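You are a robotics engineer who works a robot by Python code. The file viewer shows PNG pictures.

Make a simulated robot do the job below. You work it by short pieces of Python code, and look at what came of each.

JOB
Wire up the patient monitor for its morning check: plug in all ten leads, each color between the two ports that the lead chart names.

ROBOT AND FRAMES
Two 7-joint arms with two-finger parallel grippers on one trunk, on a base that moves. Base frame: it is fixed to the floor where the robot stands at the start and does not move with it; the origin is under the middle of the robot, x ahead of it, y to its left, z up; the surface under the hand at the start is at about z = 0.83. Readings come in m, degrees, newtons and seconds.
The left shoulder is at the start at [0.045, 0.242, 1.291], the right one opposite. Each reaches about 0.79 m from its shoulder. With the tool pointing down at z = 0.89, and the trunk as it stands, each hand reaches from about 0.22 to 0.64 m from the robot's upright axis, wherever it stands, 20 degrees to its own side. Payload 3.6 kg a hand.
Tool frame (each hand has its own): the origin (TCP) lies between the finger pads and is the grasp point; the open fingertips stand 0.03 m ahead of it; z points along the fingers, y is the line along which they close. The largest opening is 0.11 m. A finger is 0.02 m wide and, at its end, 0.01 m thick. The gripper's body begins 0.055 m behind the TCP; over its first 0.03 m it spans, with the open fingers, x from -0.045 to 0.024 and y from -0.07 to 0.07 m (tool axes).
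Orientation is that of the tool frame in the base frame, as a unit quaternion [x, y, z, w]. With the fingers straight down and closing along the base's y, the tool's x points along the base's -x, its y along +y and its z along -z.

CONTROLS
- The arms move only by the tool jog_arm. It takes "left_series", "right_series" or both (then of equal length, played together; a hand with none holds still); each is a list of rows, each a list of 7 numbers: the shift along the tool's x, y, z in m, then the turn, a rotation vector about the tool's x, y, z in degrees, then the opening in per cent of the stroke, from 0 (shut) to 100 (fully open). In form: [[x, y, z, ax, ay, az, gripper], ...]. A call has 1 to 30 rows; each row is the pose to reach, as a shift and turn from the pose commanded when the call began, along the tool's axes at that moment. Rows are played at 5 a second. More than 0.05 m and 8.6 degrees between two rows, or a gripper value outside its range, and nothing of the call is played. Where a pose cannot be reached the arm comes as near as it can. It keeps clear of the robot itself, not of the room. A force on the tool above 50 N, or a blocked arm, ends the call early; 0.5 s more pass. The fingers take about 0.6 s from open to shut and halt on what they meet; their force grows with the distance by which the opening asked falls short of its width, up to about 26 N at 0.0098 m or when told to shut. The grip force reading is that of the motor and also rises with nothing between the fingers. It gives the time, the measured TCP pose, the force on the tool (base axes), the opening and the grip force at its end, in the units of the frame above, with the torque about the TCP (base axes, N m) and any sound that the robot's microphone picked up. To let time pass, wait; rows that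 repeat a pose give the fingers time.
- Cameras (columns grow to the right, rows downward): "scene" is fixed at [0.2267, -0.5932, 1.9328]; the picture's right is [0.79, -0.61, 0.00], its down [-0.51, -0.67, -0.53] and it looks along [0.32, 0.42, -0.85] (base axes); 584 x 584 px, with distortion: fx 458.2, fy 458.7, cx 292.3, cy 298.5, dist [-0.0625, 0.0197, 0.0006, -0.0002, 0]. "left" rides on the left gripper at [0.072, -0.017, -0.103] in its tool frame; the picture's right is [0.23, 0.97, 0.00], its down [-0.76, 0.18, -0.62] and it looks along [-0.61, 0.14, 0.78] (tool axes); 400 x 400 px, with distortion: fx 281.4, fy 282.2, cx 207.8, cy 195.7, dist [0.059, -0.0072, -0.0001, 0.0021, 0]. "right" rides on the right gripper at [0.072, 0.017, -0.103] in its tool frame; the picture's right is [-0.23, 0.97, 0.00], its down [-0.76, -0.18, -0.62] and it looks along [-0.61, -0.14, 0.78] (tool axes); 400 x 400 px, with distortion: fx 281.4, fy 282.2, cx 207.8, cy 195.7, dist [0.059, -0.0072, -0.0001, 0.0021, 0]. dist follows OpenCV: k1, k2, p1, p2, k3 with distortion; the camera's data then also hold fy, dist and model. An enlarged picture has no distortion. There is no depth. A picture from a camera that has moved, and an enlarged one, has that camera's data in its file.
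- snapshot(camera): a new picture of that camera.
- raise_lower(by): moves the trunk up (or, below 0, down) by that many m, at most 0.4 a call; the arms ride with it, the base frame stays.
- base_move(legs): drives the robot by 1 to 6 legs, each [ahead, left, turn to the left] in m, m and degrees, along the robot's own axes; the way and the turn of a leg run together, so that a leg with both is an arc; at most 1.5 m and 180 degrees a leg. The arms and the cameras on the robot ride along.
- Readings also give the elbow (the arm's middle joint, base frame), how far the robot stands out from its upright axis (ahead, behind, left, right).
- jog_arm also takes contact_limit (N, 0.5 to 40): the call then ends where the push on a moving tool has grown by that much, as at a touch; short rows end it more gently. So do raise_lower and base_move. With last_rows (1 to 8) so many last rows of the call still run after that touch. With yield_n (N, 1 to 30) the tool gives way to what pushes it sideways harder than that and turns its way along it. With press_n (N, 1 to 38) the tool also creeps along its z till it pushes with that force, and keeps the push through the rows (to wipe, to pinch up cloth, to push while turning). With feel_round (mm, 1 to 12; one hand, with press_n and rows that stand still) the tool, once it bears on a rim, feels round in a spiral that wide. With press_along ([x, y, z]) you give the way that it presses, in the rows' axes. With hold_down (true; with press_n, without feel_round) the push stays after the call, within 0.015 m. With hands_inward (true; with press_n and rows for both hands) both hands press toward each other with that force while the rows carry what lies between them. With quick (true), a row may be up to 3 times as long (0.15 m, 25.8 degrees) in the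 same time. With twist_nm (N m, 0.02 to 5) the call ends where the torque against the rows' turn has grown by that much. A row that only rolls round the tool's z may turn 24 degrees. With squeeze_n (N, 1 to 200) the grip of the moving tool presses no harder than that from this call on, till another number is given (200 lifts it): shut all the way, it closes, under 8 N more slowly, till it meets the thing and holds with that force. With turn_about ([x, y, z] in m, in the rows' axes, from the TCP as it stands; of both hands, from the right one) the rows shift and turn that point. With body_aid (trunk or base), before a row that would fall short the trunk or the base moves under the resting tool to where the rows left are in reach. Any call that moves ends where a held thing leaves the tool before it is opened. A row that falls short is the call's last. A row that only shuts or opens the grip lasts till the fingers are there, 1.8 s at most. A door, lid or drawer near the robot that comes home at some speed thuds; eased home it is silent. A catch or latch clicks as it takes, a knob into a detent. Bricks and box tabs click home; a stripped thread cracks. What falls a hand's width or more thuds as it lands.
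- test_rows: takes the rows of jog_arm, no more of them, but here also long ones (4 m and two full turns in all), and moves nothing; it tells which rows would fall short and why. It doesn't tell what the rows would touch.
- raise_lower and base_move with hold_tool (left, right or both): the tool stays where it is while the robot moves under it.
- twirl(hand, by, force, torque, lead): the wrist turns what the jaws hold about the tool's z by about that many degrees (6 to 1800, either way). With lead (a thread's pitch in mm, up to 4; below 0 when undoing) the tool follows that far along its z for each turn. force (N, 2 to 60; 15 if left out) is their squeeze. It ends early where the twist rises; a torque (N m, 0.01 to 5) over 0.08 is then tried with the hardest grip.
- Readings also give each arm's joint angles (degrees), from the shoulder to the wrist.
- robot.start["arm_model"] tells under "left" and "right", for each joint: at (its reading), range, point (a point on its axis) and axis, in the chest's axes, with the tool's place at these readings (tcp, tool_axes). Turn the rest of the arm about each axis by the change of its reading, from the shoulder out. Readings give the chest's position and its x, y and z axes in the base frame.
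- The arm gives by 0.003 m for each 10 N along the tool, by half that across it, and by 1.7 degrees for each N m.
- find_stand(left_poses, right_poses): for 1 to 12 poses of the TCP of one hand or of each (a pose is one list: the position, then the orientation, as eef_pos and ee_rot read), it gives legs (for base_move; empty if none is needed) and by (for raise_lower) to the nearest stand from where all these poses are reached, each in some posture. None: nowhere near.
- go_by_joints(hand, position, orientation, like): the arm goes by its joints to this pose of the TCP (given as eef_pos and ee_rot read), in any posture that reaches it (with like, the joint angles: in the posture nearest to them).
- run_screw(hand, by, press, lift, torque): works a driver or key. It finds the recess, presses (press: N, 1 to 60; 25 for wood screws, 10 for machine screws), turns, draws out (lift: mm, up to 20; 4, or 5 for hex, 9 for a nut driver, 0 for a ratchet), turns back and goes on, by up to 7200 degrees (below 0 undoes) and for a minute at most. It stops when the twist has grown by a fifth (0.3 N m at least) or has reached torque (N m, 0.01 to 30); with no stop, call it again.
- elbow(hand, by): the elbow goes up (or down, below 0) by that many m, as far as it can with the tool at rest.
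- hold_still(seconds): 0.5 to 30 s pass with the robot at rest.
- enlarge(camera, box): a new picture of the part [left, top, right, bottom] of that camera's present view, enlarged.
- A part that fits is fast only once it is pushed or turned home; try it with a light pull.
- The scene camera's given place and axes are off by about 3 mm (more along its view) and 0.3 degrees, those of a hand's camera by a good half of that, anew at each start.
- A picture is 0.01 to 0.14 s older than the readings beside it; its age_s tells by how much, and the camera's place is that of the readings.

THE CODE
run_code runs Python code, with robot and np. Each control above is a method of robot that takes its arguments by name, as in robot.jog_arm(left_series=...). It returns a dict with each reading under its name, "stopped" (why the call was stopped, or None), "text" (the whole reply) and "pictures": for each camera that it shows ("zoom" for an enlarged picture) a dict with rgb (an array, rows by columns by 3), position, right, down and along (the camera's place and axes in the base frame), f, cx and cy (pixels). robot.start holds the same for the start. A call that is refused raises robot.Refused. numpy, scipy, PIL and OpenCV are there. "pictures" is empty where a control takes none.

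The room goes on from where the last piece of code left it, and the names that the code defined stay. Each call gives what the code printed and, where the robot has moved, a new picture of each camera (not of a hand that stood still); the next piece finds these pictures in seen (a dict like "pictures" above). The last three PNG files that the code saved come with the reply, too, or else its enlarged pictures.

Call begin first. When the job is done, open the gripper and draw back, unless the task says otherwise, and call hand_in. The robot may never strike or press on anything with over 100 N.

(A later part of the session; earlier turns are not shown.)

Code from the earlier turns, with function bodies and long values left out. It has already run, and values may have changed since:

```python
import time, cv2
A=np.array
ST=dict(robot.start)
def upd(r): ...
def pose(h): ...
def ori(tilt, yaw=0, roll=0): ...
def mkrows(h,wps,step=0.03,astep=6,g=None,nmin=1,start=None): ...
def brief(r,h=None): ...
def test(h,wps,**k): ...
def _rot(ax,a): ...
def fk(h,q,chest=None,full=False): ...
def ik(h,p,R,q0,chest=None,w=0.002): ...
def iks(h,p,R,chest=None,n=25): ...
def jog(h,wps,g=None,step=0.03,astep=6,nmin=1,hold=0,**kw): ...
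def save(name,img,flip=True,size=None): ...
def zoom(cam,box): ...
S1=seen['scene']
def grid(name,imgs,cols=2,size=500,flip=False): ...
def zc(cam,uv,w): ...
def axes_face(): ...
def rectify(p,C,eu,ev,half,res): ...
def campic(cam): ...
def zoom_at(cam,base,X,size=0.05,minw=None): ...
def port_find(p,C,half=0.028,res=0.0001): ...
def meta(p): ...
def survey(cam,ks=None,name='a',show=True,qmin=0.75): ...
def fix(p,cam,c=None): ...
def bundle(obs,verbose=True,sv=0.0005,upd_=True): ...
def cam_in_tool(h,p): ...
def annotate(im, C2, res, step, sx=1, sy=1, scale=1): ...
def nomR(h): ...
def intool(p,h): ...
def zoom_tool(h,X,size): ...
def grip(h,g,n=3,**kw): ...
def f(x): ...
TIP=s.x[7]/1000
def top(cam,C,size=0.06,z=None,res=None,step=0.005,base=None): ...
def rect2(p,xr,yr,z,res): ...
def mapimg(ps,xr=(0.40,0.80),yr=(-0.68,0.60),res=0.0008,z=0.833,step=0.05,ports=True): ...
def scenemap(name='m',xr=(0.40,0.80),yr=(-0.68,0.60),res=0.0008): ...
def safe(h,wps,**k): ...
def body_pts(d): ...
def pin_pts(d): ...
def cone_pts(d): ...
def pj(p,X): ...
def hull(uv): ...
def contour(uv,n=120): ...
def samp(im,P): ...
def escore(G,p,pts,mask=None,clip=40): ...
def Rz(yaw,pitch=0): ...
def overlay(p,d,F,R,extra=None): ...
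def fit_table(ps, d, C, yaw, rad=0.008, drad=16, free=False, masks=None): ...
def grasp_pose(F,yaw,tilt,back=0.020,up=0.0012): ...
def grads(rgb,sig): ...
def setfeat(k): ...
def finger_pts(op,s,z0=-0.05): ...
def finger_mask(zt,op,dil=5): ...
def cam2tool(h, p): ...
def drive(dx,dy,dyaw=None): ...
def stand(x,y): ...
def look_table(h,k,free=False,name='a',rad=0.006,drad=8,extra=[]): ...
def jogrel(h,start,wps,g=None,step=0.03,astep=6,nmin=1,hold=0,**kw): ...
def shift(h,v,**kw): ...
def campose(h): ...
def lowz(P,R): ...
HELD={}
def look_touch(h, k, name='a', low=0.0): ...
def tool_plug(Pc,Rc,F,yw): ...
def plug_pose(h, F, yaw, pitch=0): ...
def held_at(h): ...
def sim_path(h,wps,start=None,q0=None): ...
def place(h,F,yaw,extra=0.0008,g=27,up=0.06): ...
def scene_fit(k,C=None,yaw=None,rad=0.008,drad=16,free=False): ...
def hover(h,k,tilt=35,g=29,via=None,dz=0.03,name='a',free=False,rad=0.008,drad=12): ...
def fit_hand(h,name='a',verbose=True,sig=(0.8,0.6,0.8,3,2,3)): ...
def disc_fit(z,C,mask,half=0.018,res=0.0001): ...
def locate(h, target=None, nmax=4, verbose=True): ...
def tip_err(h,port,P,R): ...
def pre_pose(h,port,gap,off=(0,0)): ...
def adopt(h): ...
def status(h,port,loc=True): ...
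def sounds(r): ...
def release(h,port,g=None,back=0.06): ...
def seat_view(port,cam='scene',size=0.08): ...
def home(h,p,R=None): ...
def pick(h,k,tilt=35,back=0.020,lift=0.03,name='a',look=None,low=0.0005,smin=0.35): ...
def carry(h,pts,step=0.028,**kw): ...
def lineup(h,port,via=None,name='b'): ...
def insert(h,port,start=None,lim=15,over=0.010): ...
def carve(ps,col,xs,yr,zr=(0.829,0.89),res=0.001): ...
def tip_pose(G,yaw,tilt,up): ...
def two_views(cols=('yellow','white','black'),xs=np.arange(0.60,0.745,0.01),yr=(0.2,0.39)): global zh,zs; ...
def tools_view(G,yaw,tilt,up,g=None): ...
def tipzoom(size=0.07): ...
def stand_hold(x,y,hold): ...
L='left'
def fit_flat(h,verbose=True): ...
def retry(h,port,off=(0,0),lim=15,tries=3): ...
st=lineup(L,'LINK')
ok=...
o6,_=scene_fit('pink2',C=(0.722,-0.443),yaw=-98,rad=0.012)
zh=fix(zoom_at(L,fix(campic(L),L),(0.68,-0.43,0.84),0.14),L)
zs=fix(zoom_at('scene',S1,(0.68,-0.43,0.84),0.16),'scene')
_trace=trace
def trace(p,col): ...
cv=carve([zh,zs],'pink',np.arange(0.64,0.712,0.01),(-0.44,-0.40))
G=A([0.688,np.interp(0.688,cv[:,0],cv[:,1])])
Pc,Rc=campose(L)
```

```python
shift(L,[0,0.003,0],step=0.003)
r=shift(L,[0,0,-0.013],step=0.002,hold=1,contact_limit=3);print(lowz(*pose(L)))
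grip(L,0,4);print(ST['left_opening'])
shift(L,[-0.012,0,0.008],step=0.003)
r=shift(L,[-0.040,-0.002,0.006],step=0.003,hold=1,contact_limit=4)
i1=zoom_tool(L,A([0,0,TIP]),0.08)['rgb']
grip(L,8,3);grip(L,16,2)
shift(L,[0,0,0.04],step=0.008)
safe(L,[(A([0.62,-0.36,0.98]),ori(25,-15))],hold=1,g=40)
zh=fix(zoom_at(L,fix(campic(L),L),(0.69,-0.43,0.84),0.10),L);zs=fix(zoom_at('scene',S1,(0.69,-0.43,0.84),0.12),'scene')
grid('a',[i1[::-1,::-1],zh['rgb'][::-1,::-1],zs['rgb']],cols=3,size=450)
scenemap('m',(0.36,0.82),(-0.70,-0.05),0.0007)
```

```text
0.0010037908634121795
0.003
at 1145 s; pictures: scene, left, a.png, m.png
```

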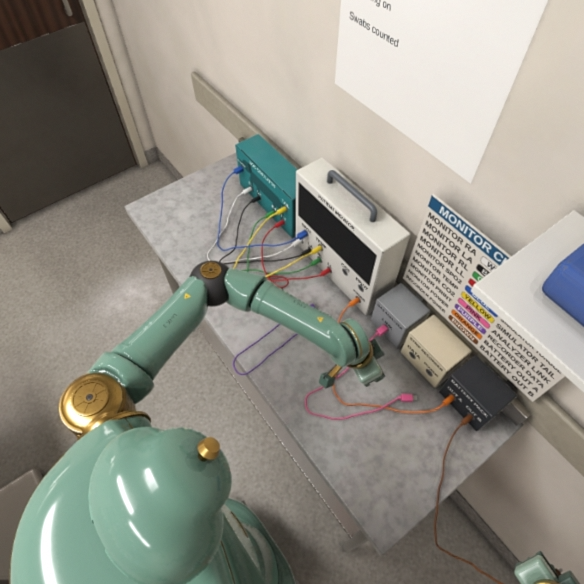

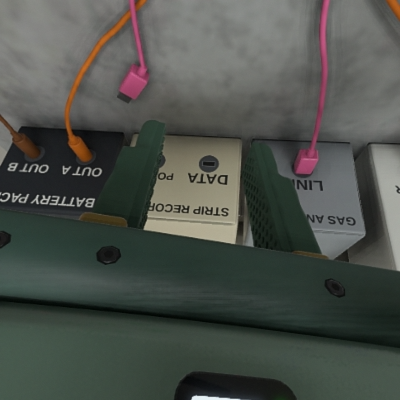

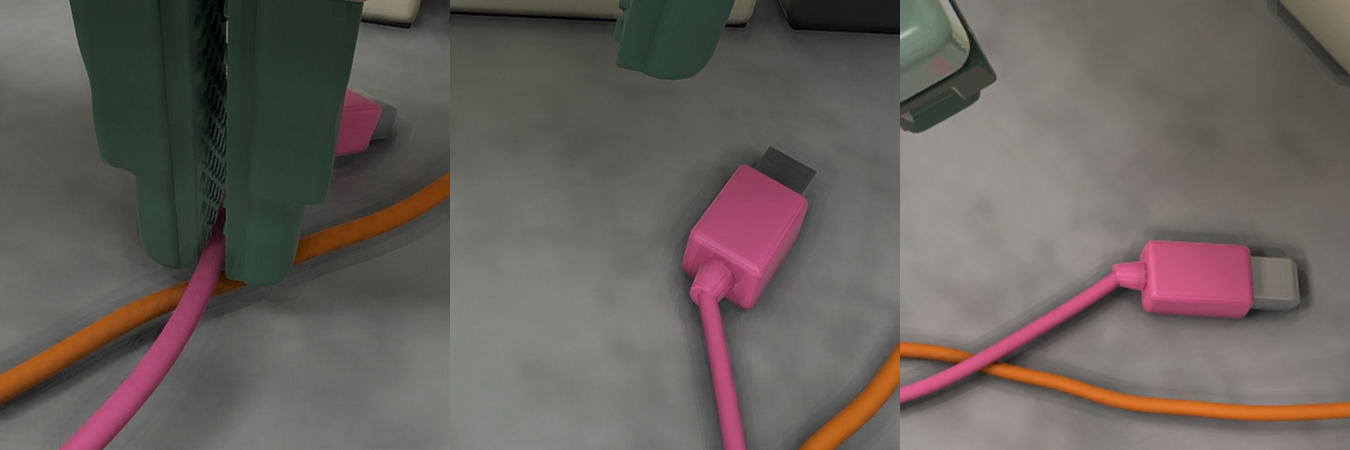

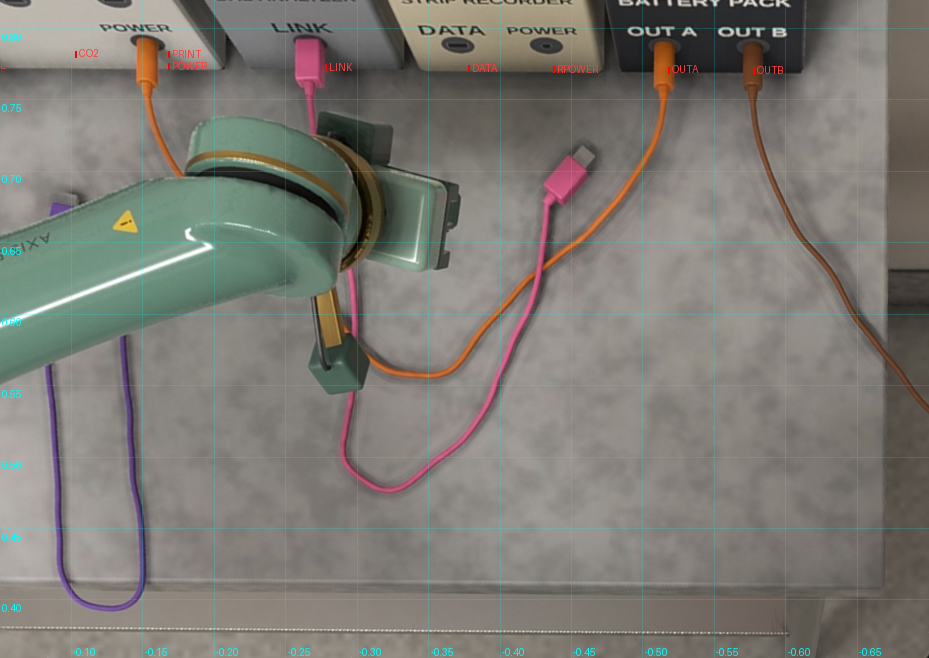

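```python
o6,_=scene_fit('pink2',C=(0.695,-0.446),yaw=-40,rad=0.01)
lk=hover(L,'purple2',tilt=35,g=22,name=None,via=[(A([0.60,-0.22,1.0]),ori(35,-8))])
pick(L,'purple2',tilt=35,look=lk,lift=0.03,name=None)
grid('a',[o6[::-1,::-1],lk[3][0],fit_flat(L)],cols=3,size=450,flip=True);brief({},L)
```

```text
scene pink2 [ 0.703  -0.4555  0.8362] -40.6 0.85
purple2 F [ 0.6731 -0.1433  0.8362] yaw -6.4 score 0.76 moved [-0.4  0.2  0. ] cam-tcp [-0.9  0.7 -0.5] [ 0.07  0.17 -0.08]
touch low tcp 0.0012 dz -0.0008 [ 0.6731 -0.1447  0.8362] -6.6 0.73
open 0.016 F [-0.1, -0.5, 0.7]
in hand purple2 dx,dy,dz,pitch,yaw,roll [0.08 0.33 0.12 1.34 1.52 0.46] score 0.57 open 0.016
left purple2 dx,dy,dz,pitch [0.04 0.17 0.1  1.38] score 0.55 old F [-9.86  0.81 36.25] new F [-9.83  0.17 36.23]
left p [ 0.6459 -0.1403  0.8898] F [-0.4, -1.0, 0.1] M [0.03, 0.01, -0.02] open 0.016 gf 25.9 elb [0.3092, 0.0316, 1.1275] q [78.6, 54.2, -90.9, 93.6, 65.9, -55.2, 62.5]
at 1155 s; pictures: scene, left, a.png
```

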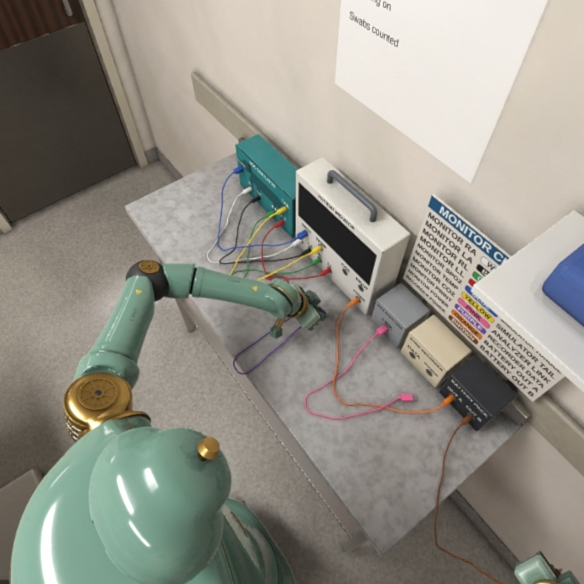

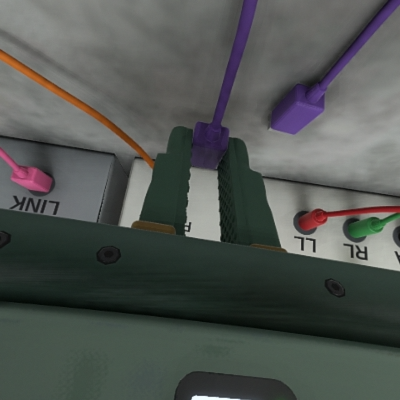

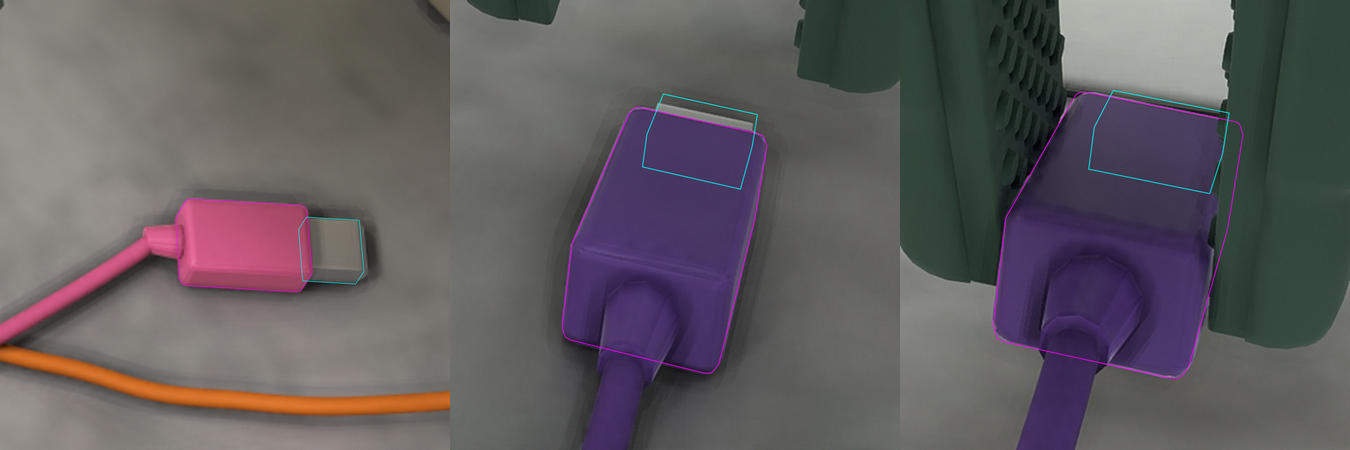

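```python
carry(L,[(0.695,-0.17,0.93,-8),(0.70,-0.28,0.955,-10),(0.71,-0.37,0.93,-3)],step=0.012)
st=lineup(L,'DATA')
scenemap('m',(0.36,0.82),(-0.62,0.05),0.0007)
```

```text
carried (array([ 0.7114, -0.3691,  0.9316]), np.float64(-3.150531999679145)) F [0.2, -0.5, -0.2] elbow [0.4166, -0.1243, 1.1516] []
locate [('DATA', 31, 0.17), ('RPOWER', 120, 0.14), ('LINK', 77, 0.08)] cam shift [0.28 0.82 1.58] true-tcp [-1.66  1.4  -0.4 ]
(array([-14.2562,  -1.5157,  -1.3002]), array([ 0.0465, -0.1125,  0.2464]))
at 1163 s; pictures: scene, left, b.png, m.png
```

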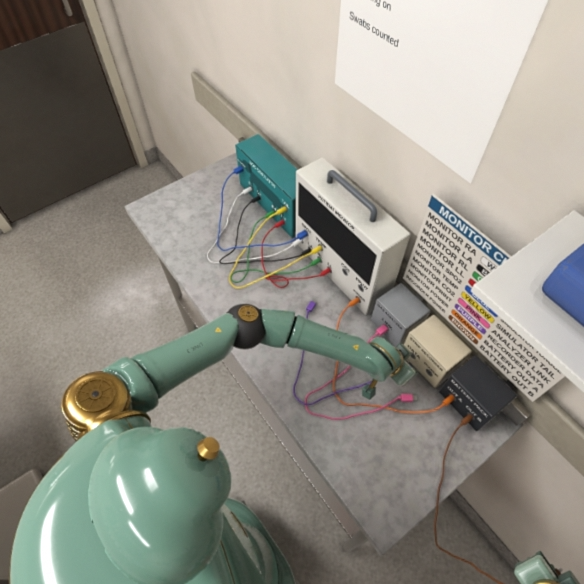

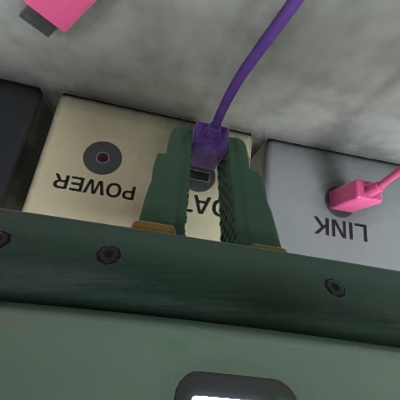

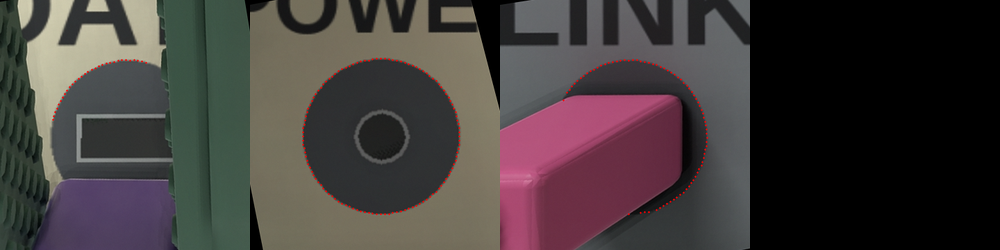

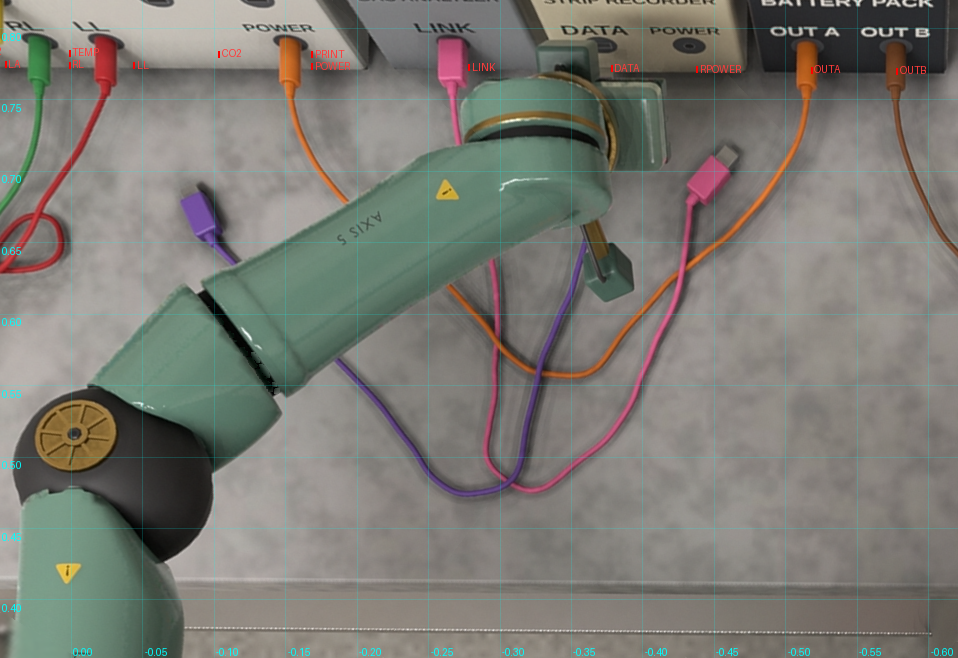

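```python
ok=insert(L,'DATA',st)
if not ok and status(L,'DATA')[2][0]<2.3: ok=retry(L,'DATA',tries=2)
print(ok)
if ok:
    release(L,'DATA')
    safe(L,[(A([0.62,-0.30,1.02]),ori(35,0)),(A([0.52,-0.02,1.08]),ori(35,10))],hold=1)
    o1,_=scene_fit('purple1',C=(0.672,-0.092),yaw=25,rad=0.015,drad=24);o6,_=scene_fit('pink2')
    grid('a',[seat_view('DATA'),o1,o6],cols=3,size=400)
    scenemap('m',(0.36,0.82),(-0.62,0.05),0.0007)
```

```text
tip [-3.88 -0.07  0.7 ] body gap 13.38 ang [ 0.   0.1 -0.1] n 2 F [0.9, -0.8, 0.6] M [-0.02, 0.01, -0.01] open 0.0159
STOPPED: stopped in row 10 (left hand): the force on the tool changed by as much as was asked; the commanded pose now lies on the row's line, as far along as the tool got
tip [0.34 0.27 0.04] body gap 9.16 ang [ 0.   0.2 -0. ] n 2 F [-0.1, -0.3, 1.9] M [-0.01, -0.04, -0.02] open 0.0159
NOT IN
tip [0.34 0.27 0.04] body gap 9.16 ang [ 0.   0.2 -0. ] n 2 F [-0.1, -0.3, 1.9] M [-0.01, -0.04, -0.02] open 0.0159
tip [0.34 0.27 0.04] body gap 9.16 ang [ 0.   0.2 -0. ] n 2 F [-0.1, -0.3, 1.9] M [-0.01, -0.04, -0.02] open 0.0159
tip [3.19 0.4  0.1 ] body gap 6.31 ang [ 0.1 -0.4  0.2] n 2 F [-6.6, 1.3, 1.2] M [0.0, 0.08, -0.03] open 0.0159
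STOPPED: stopped in row 21 (left hand): the force on the tool changed by as much as was asked; the commanded pose now lies on the row's line, as far along as the tool got
tip [9.54 0.27 0.08] body gap -0.04 ang [-0.  -0.7 -0.1] n 2 F [-7.9, 1.9, 4.4] M [0.06, 0.01, 0.01] open 0.0159
['heard: snap']
True
released DATA purple2 []
scene purple1 [ 0.6797 -0.0872  0.8362] 24.1 0.8
scene pink2 [ 0.7031 -0.4557  0.8362] -40.5 0.87
at 1183 s; pictures: scene, left, a.png, m.png
```

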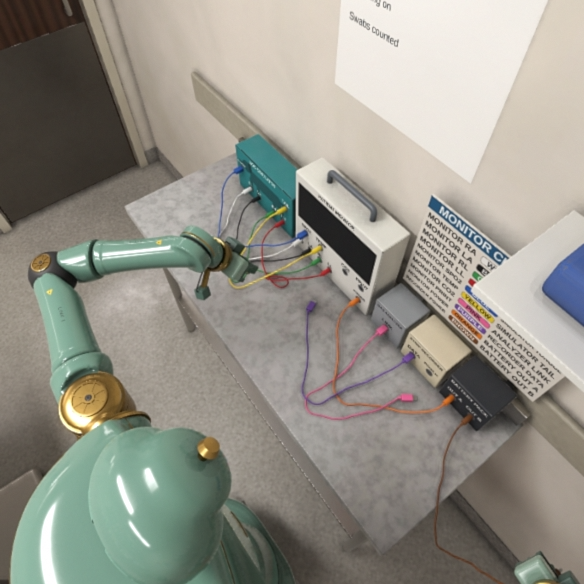

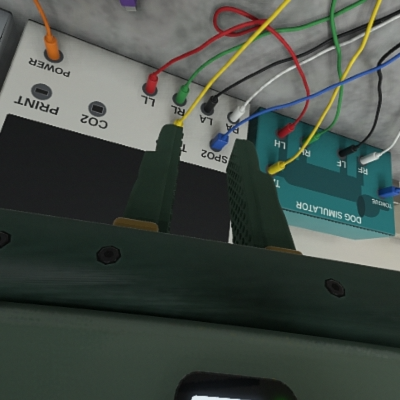

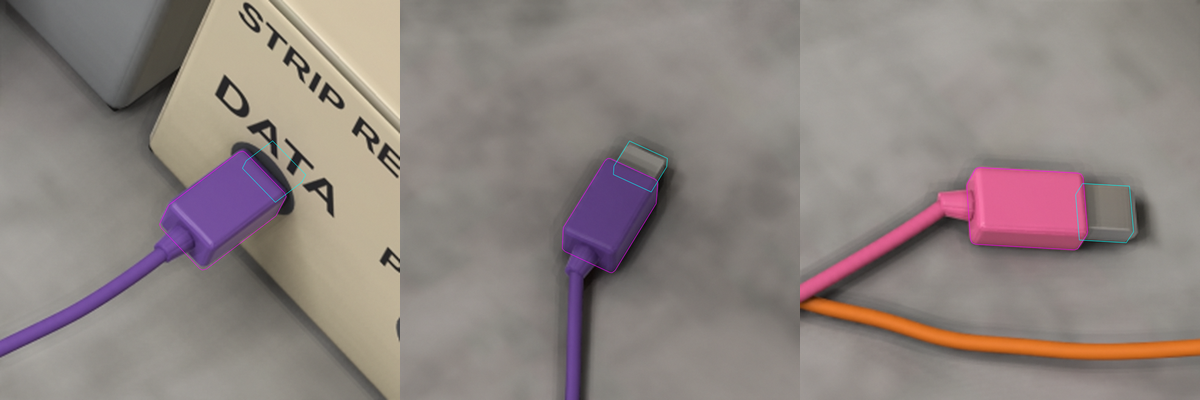

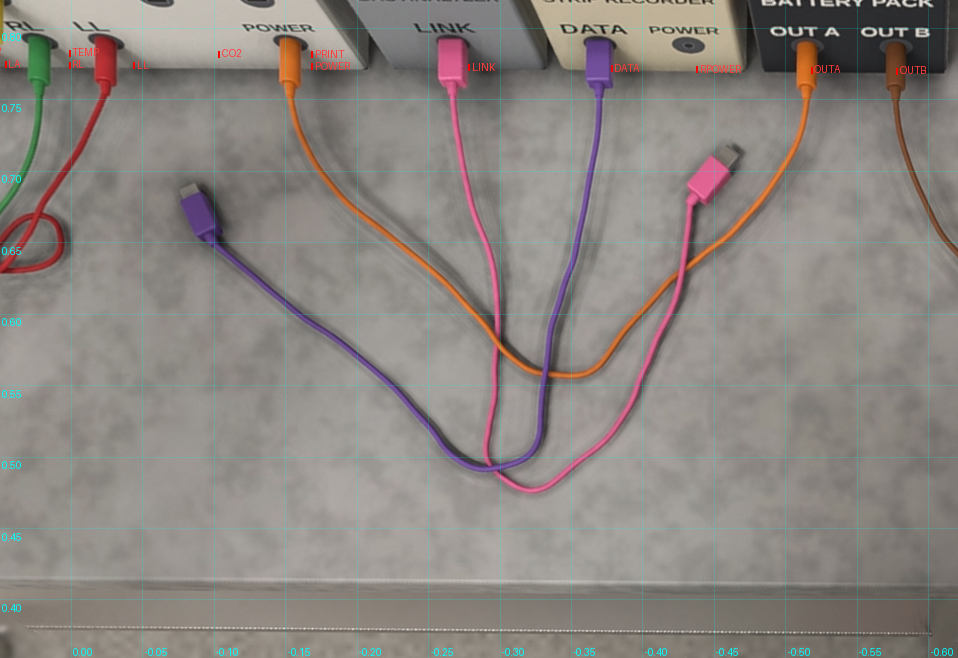

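```python
lk=hover(L,'purple1',tilt=35,g=26,name='a')
```

```text
purple1 F [ 0.6818 -0.0867  0.8362] yaw 23.7 score 0.72 moved [2.1 0.5 0. ] cam-tcp [-1.3  0.1 -0.4] [-0.03 -0.1  -0.11]
at 1185 s; pictures: scene, left, a.png
```

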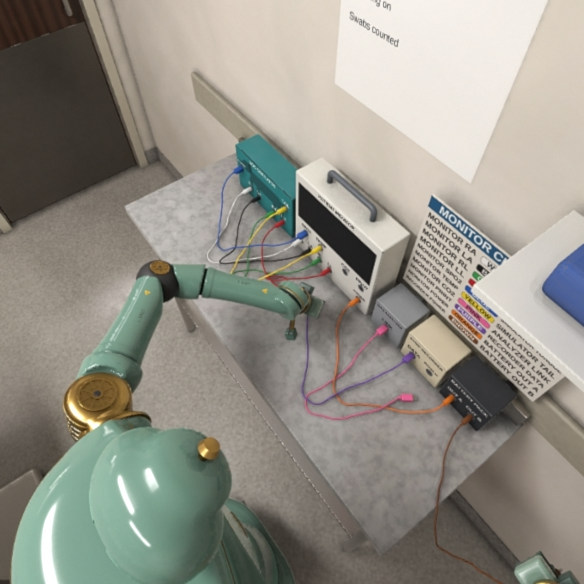

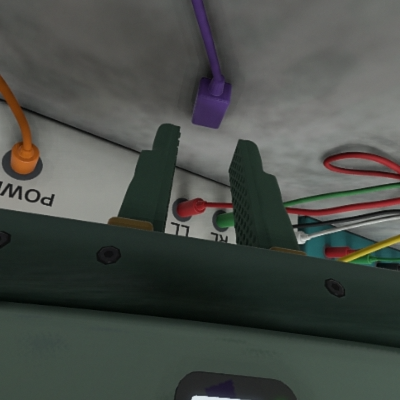

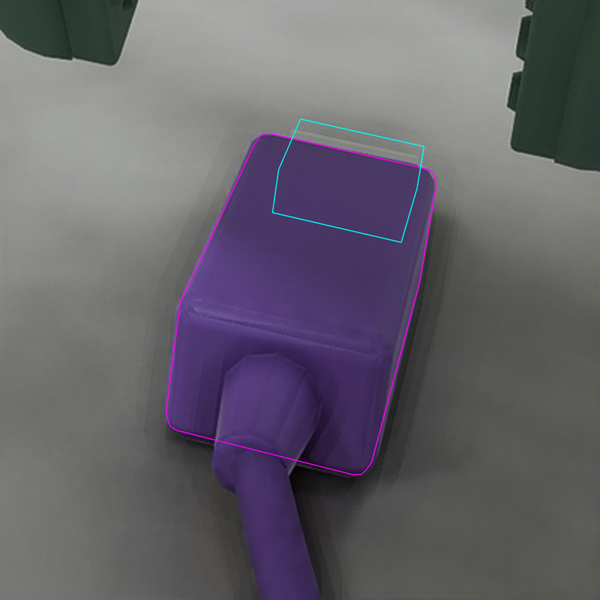

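```python
pick(L,'purple1',tilt=35,look=lk,lift=0.03,name=None)
save('a',fit_flat(L),size=500)
carry(L,[(0.69,-0.11,0.92,15),(0.71,-0.16,0.95,2)],step=0.012)
st=lineup(L,'PRINT')
```

```text
touch low tcp 0.0005 dz 0.0004 [ 0.6804 -0.0884  0.8362] 23.8 0.67
open 0.0161 F [-0.3, -0.2, 0.6]
in hand purple1 dx,dy,dz,pitch,yaw,roll [-0.11  0.21  0.52  0.97  2.01  0.44] score 0.54 open 0.0161
left purple1 dx,dy,dz,pitch [0.08 0.05 0.43 1.18] score 0.52 old F [-9.86  0.84 35.9 ] new F [-10.02   0.05  36.04]
carried (array([ 0.7095, -0.1605,  0.9498]), np.float64(1.9891720957423256)) F [0.4, 0.8, 0.0] elbow [0.3462, 0.0062, 1.1633] []
locate [('PRINT', 36, 0.06), ('CO2', 118, 0.22), ('POWER', 82, 0.14), ('LINK', 70, 0.57)] cam shift [-0.19  1.73  0.21] true-tcp [-0.91 -0.72 -0.09]
(array([-13.7075,   0.9081,   0.2918]), array([-0.0124,  0.0754, -0.1357]))
at 1196 s; pictures: scene, left, a.png, b.png
```

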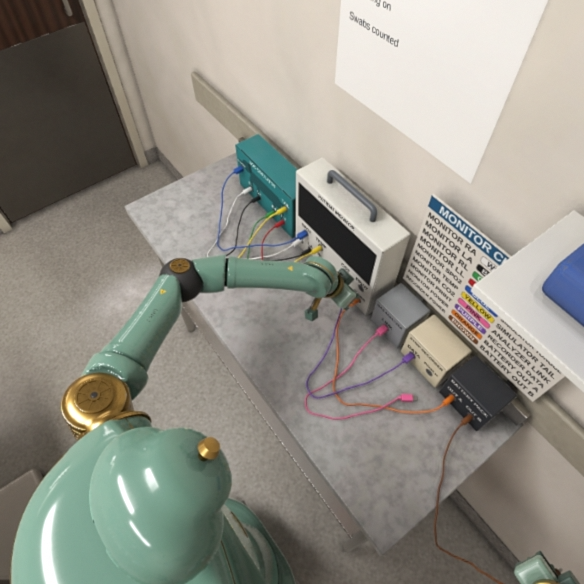

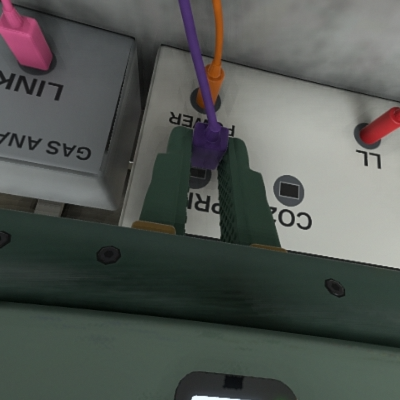

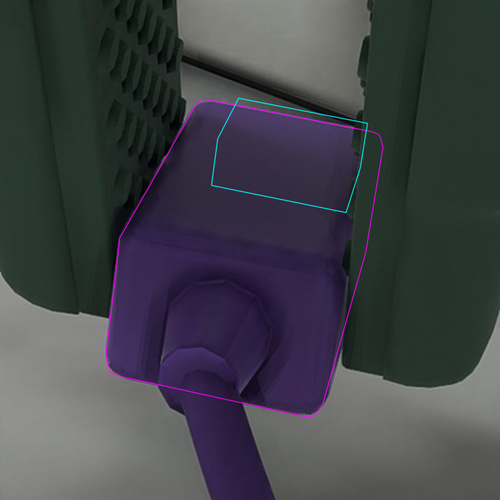

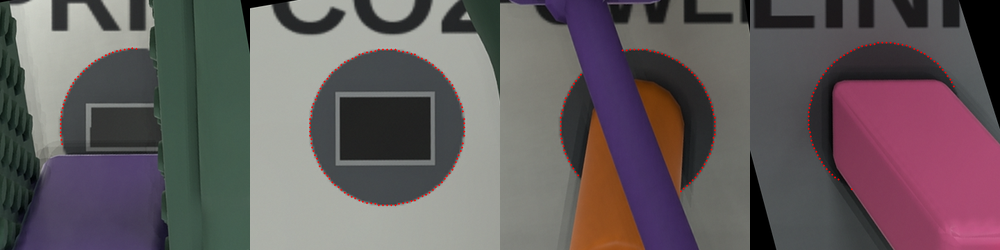

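```python
ok=insert(L,'PRINT',st)
if not ok and status(L,'PRINT')[2][0]<2.3: ok=retry(L,'PRINT',tries=2)
print(ok)
if ok:
    release(L,'PRINT')
    safe(L,[(A([0.62,-0.13,1.06]),ori(35,0)),(A([0.52,-0.02,1.08]),ori(35,0))],hold=1)
    o6,_=scene_fit('pink2',drad=24)
    grid('a',[seat_view('PRINT'),o6],cols=2,size=400)
    scenemap('m',(0.36,0.82),(-0.62,0.05),0.0007)
```

```text
tip [-3.58 -1.21  0.66] body gap 13.08 ang [-0.1  0.1 -0.2] n 4 F [-0.4, 0.6, -0.6] M [0.0, 0.0, 0.0] open 0.0161
tip [-3.43  0.11 -0.29] body gap 12.93 ang [-0.1  0.1 -0.2] n 4 F [0.3, -0.3, -0.4] M [-0.03, -0.02, -0.01] open 0.0161
STOPPED: stopped in row 16 (left hand): the force on the tool changed by as much as was asked; the commanded pose now lies on the row's line, as far along as the tool got
tip [ 4.37 -0.3   0.14] body gap 5.13 ang [-0.1 -0.5  0.2] n 4 F [0.8, 0.1, -0.8] M [-0.03, 0.01, 0.0] open 0.0161
STOPPED: stopped in row 20 (left hand): the force on the tool changed by as much as was asked; the commanded pose now lies on the row's line, as far along as the tool got
tip [10.07  0.04  0.02] body gap -0.57 ang [-0.3 -0.8  0.1] n 4 F [-6.9, -1.1, 0.7] M [-0.02, 0.1, -0.05] open 0.0161
['heard: snap']
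True
released PRINT purple1 []
scene pink2 [ 0.7031 -0.4557  0.8362] -40.5 0.87
at 1214 s; pictures: scene, left, a.png, m.png
```

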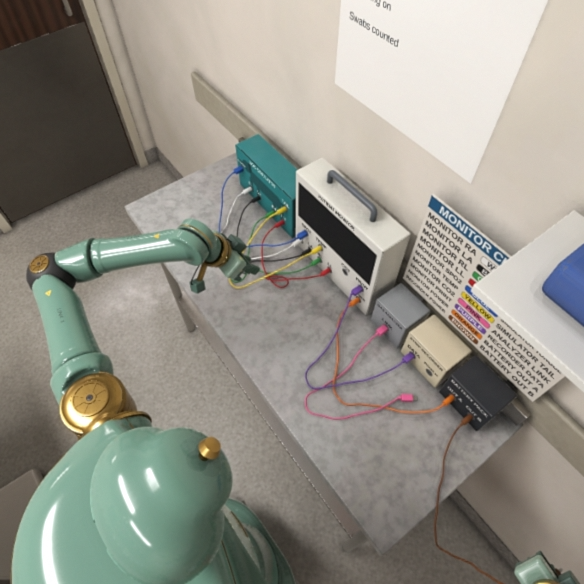

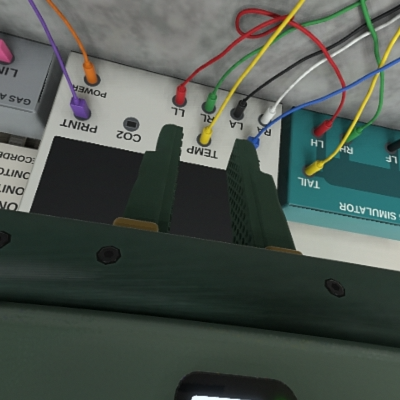

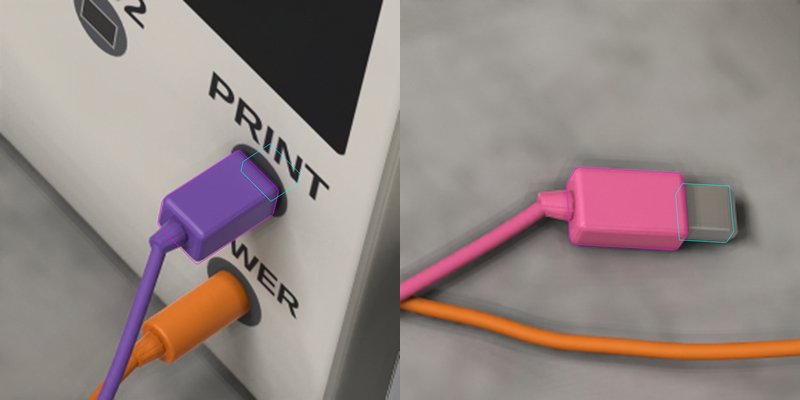

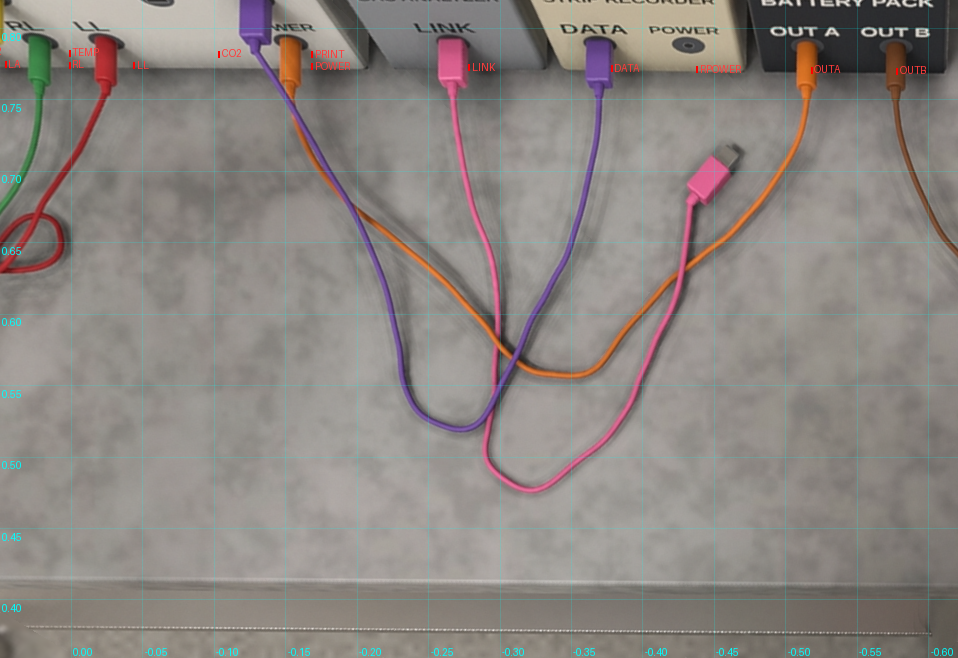

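```python
lk=hover(L,'pink2',tilt=35,g=21.5,name=None,via=[(A([0.58,-0.28,1.06]),ori(35,-25))])
pick(L,'pink2',tilt=35,look=lk,lift=0.03,name=None)
grid('a',[lk[3][0],fit_flat(L)],size=500,flip=True);brief({},L)
```

```text
pink2 F [ 0.7018 -0.4551  0.8362] yaw -40.8 score 0.81 moved [-1.3  0.6  0. ] cam-tcp [-1.9  1.3 -0.4] [0.06 0.01 0.1 ]
touch low tcp 0.0016 dz -0.0011 [ 0.7008 -0.4565  0.8362] -40.9 0.79
open 0.016 F [0.3, -0.6, 1.2]
in hand pink2 dx,dy,dz,pitch,yaw,roll [-0.46  0.17  0.02 -0.45  0.74  1.26] score 0.61 open 0.016
left pink2 dx,dy,dz,pitch [-0.11  0.21 -0.17 -0.06] score 0.6 old F [-9.04  0.4  36.48] new F [-9.29  0.21 36.74]
left p [ 0.6812 -0.4366  0.8901] F [0.1, -0.8, 0.3] M [-0.04, -0.01, 0.02] open 0.016 gf 26.5 elb [0.4103, -0.1529, 1.0943] q [78.4, 14.9, -85.9, 68.4, 78.0, -56.4, 32.5]
at 1225 s; pictures: scene, left, a.png
```

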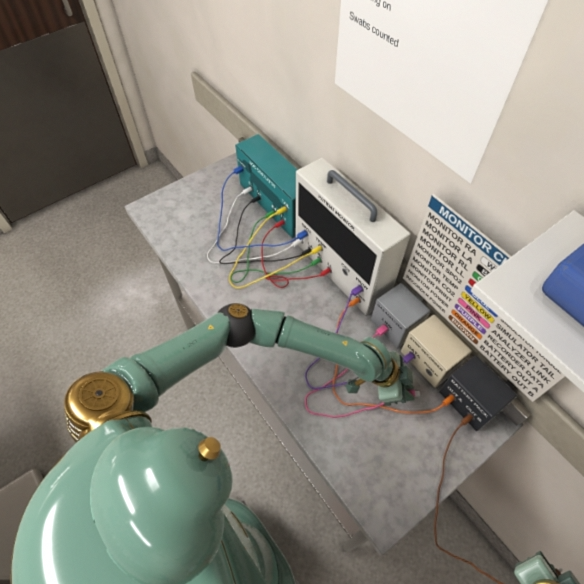

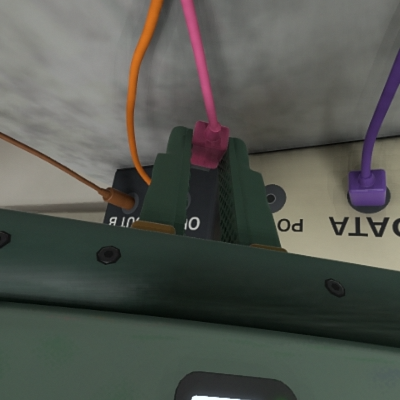

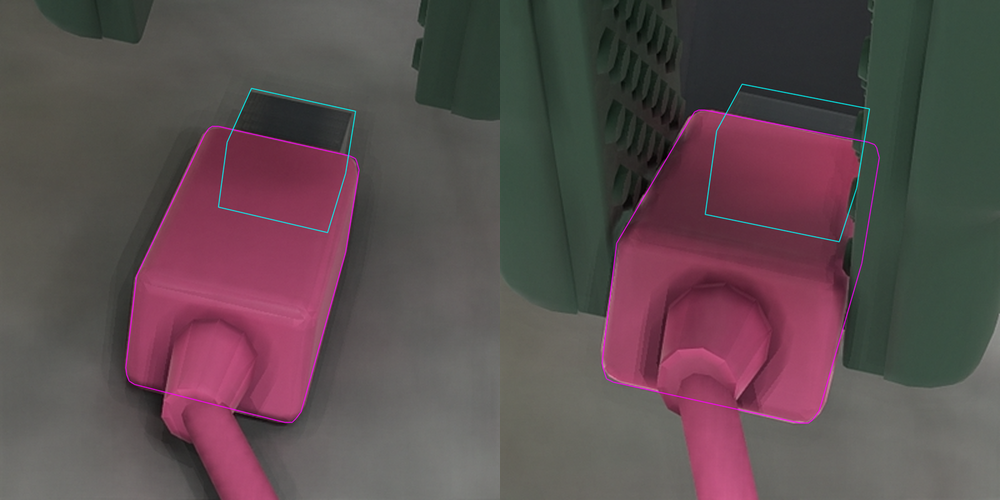

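```python
carry(L,[(0.68,-0.43,0.95,-30),(0.645,-0.29,0.99,-12)],step=0.012)
carry(L,[(0.65,-0.16,0.99,0),(0.68,-0.105,0.965,0)],step=0.01)
scenemap('m',(0.36,0.82),(-0.62,0.05),0.0007)
st=lineup(L,'CO2');brief({},L)
```

```text
carried (array([ 0.6459, -0.289 ,  0.9908]), np.float64(-12.379353388830982)) F [0.5, 0.8, -0.8] elbow [0.3595, -0.0103, 1.168] []
carried (array([ 0.6798, -0.1065,  0.9651]), np.float64(0.14352745787365534)) F [-0.4, -0.7, -1.3] elbow [0.2963, 0.0484, 1.1598] []
locate [('CO2', 38, 0.1), ('PRINT', 71, 0.13), ('LL', 92, 0.19), ('POWER', 92, 0.12)] cam shift [ 0.36  0.88 -1.37] true-tcp [0.04 0.23 0.05]
(array([-14.2451,   0.4468,  -0.641 ]), array([ 0.0931, -0.0735,  0.1235]))
left p [ 0.7168 -0.1029  0.9491] F [0.6, 0.3, 0.3] M [-0.01, 0.01, 0.01] open 0.016 gf 26.3 elb [0.3441, 0.007, 1.1446] q [84.2, 47.5, -84.4, 75.7, 79.4, -62.3, 52.1]
at 1236 s; pictures: scene, left, m.png, b.png
```

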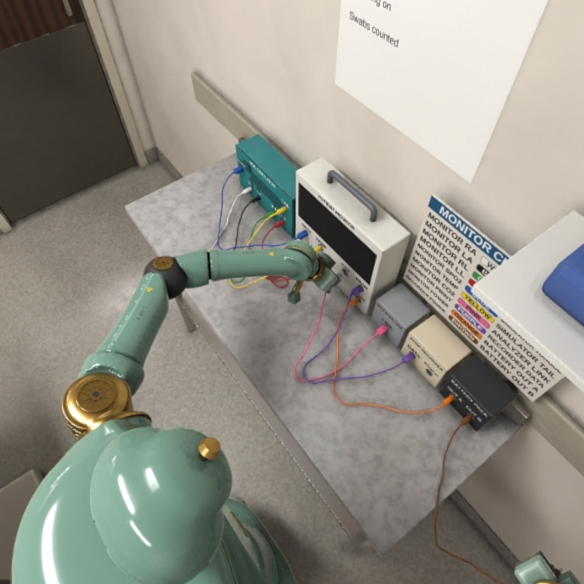

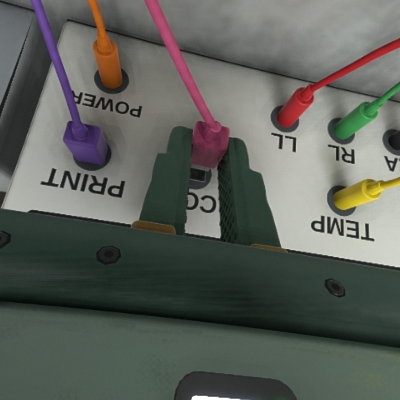

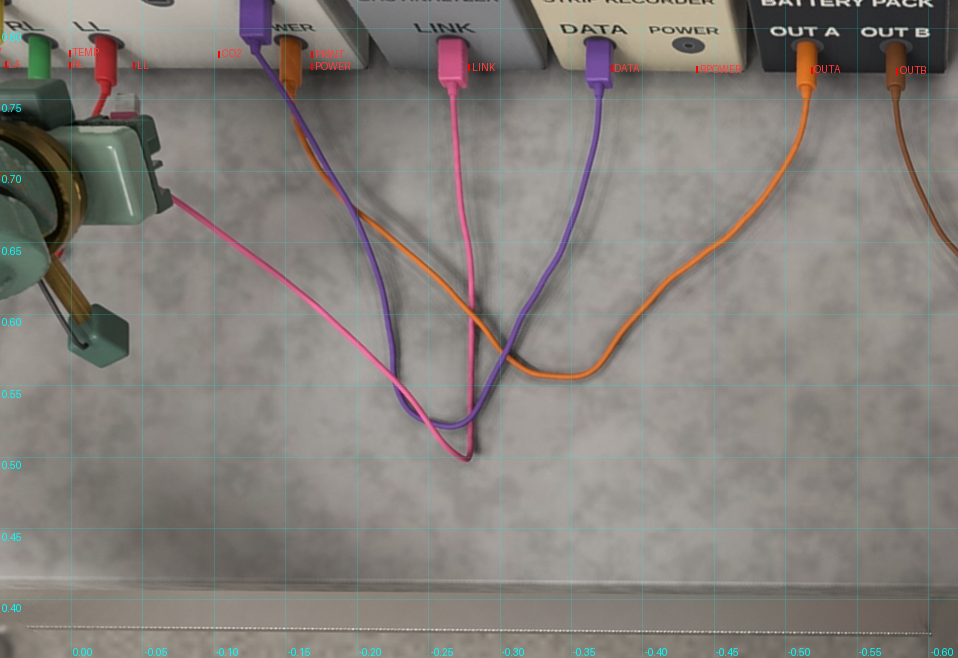

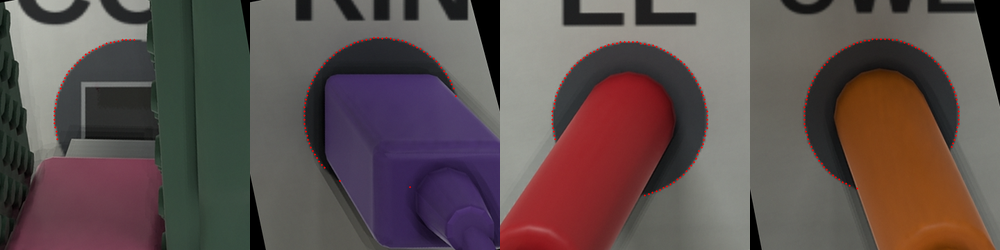

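```python
ok=insert(L,'CO2',st)
if not ok and status(L,'CO2')[2][0]<2.3: ok=retry(L,'CO2',tries=2)
print(ok)
if ok:
    release(L,'CO2')
    safe(L,[(A([0.62,-0.08,1.06]),ori(35,0)),(A([0.48,0.0,1.12]),ori(35,0))],hold=1)
    save('a',seat_view('CO2'),flip=False,size=500)
    scenemap('m',(0.36,0.82),(-0.80,0.05),0.0007)
```

```text
tip [-3.31 -0.21 -0.83] body gap 15.11 ang [ 0.1 -0.2  0.1] n 4 F [-0.2, -0.1, -1.2] M [-0.01, 0.0, 0.01] open 0.016
tip [-3.47  0.76  0.38] body gap 15.27 ang [ 0.  -0.1  0. ] n 4 F [-1.0, -0.3, -0.1] M [-0.02, -0.02, 0.0] open 0.016
tip [4.13 0.05 0.18] body gap 7.67 ang [-0.  -0.1 -0.1] n 4 F [-5.2, -1.2, -1.2] M [-0.03, 0.1, 0.02] open 0.016
STOPPED: stopped in row 24 (left hand): the force on the tool changed by as much as was asked; the commanded pose now lies on the row's line, as far along as the tool got
tip [12.83  0.2  -0.02] body gap -1.03 ang [-0.3 -0.2 -0.1] n 4 F [-6.4, 1.2, 0.6] M [-0.03, 0.02, -0.01] open 0.016
['heard: snap']
True
released CO2 pink2 []
at 1254 s; pictures: scene, left, a.png, m.png
```

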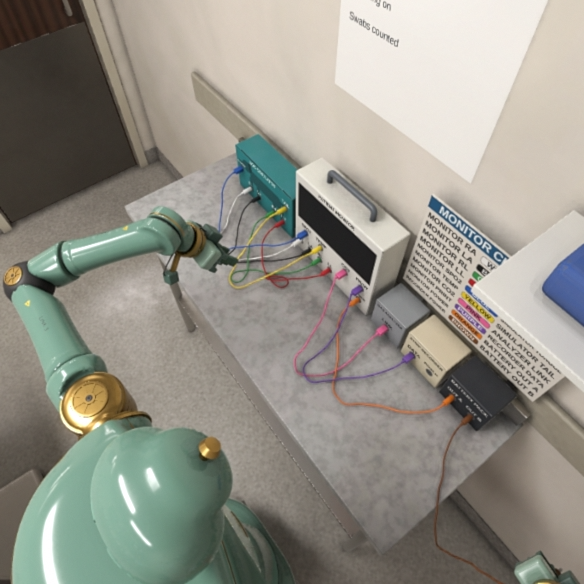

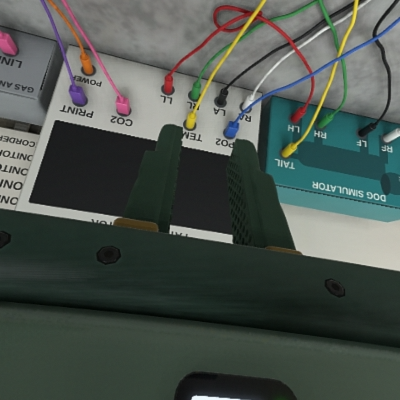

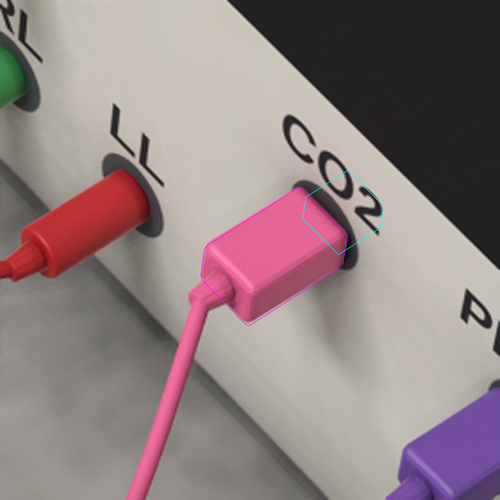

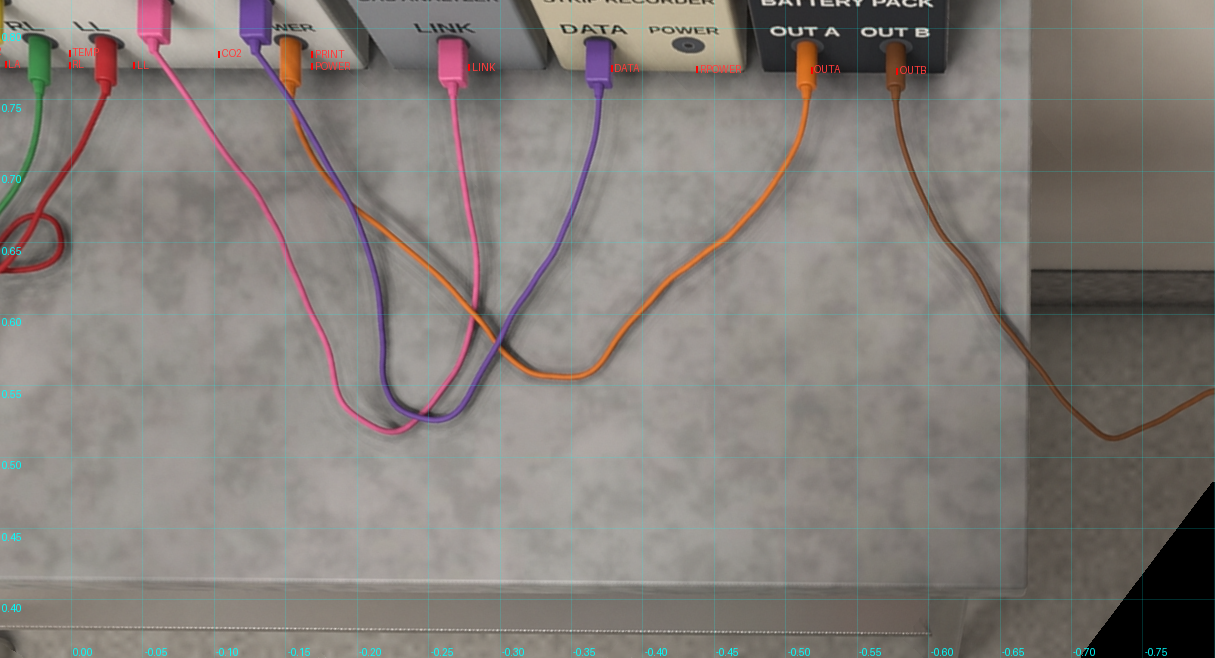

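```python
h='right'
F2,R2,o2,x=fit_hand(h,'a');HELD[h].update(Ffit=F2,Rfit=R2,x=x);adopt(h)
stand(0.05,-0.36)
carry(h,[(0.63,-0.66,1.03,-8),(0.66,-0.52,1.0,-3),(0.70,-0.44,0.93,0)],step=0.014)
st=lineup(h,'RPOWER');brief({},h)
```

```text
in hand brown1 dx,dy,dz,pitch,yaw,roll [-0.08 -0.35 -0.1   0.31  0.27  0.01] score 0.31 open 0.0122
base [0.0501, -0.3615, 0.0] None [0.547, 0.314, 0.619, 0.609]
carried (array([ 0.7016, -0.4409,  0.9295]), np.float64(-0.2125278185624169)) F [0.0, 0.2, -0.7] elbow [0.4067, -0.6771, 1.0887] []
locate [('DATA', 72, 0.11), ('OUTA', 90, 0.06), ('OUTB', 93, 0.1)] cam shift [-0.78 -1.42  1.3 ] true-tcp [-0.81 -0.57  0.66]
(array([-13.2433,   0.0045,   0.4934]), array([ 0.3092, -0.0285, -0.3564]))
right p [ 0.7182 -0.4369  0.8935] F [0.4, 0.5, 0.8] M [0.01, -0.03, 0.01] open 0.0122 gf 25.5 elb [0.4078, -0.644, 1.0784] q [73.8, 12.1, -76.5, 65.9, 58.5, -79.3, 80.6]
at 1265 s; pictures: scene, right, left, a.png, b.png
```

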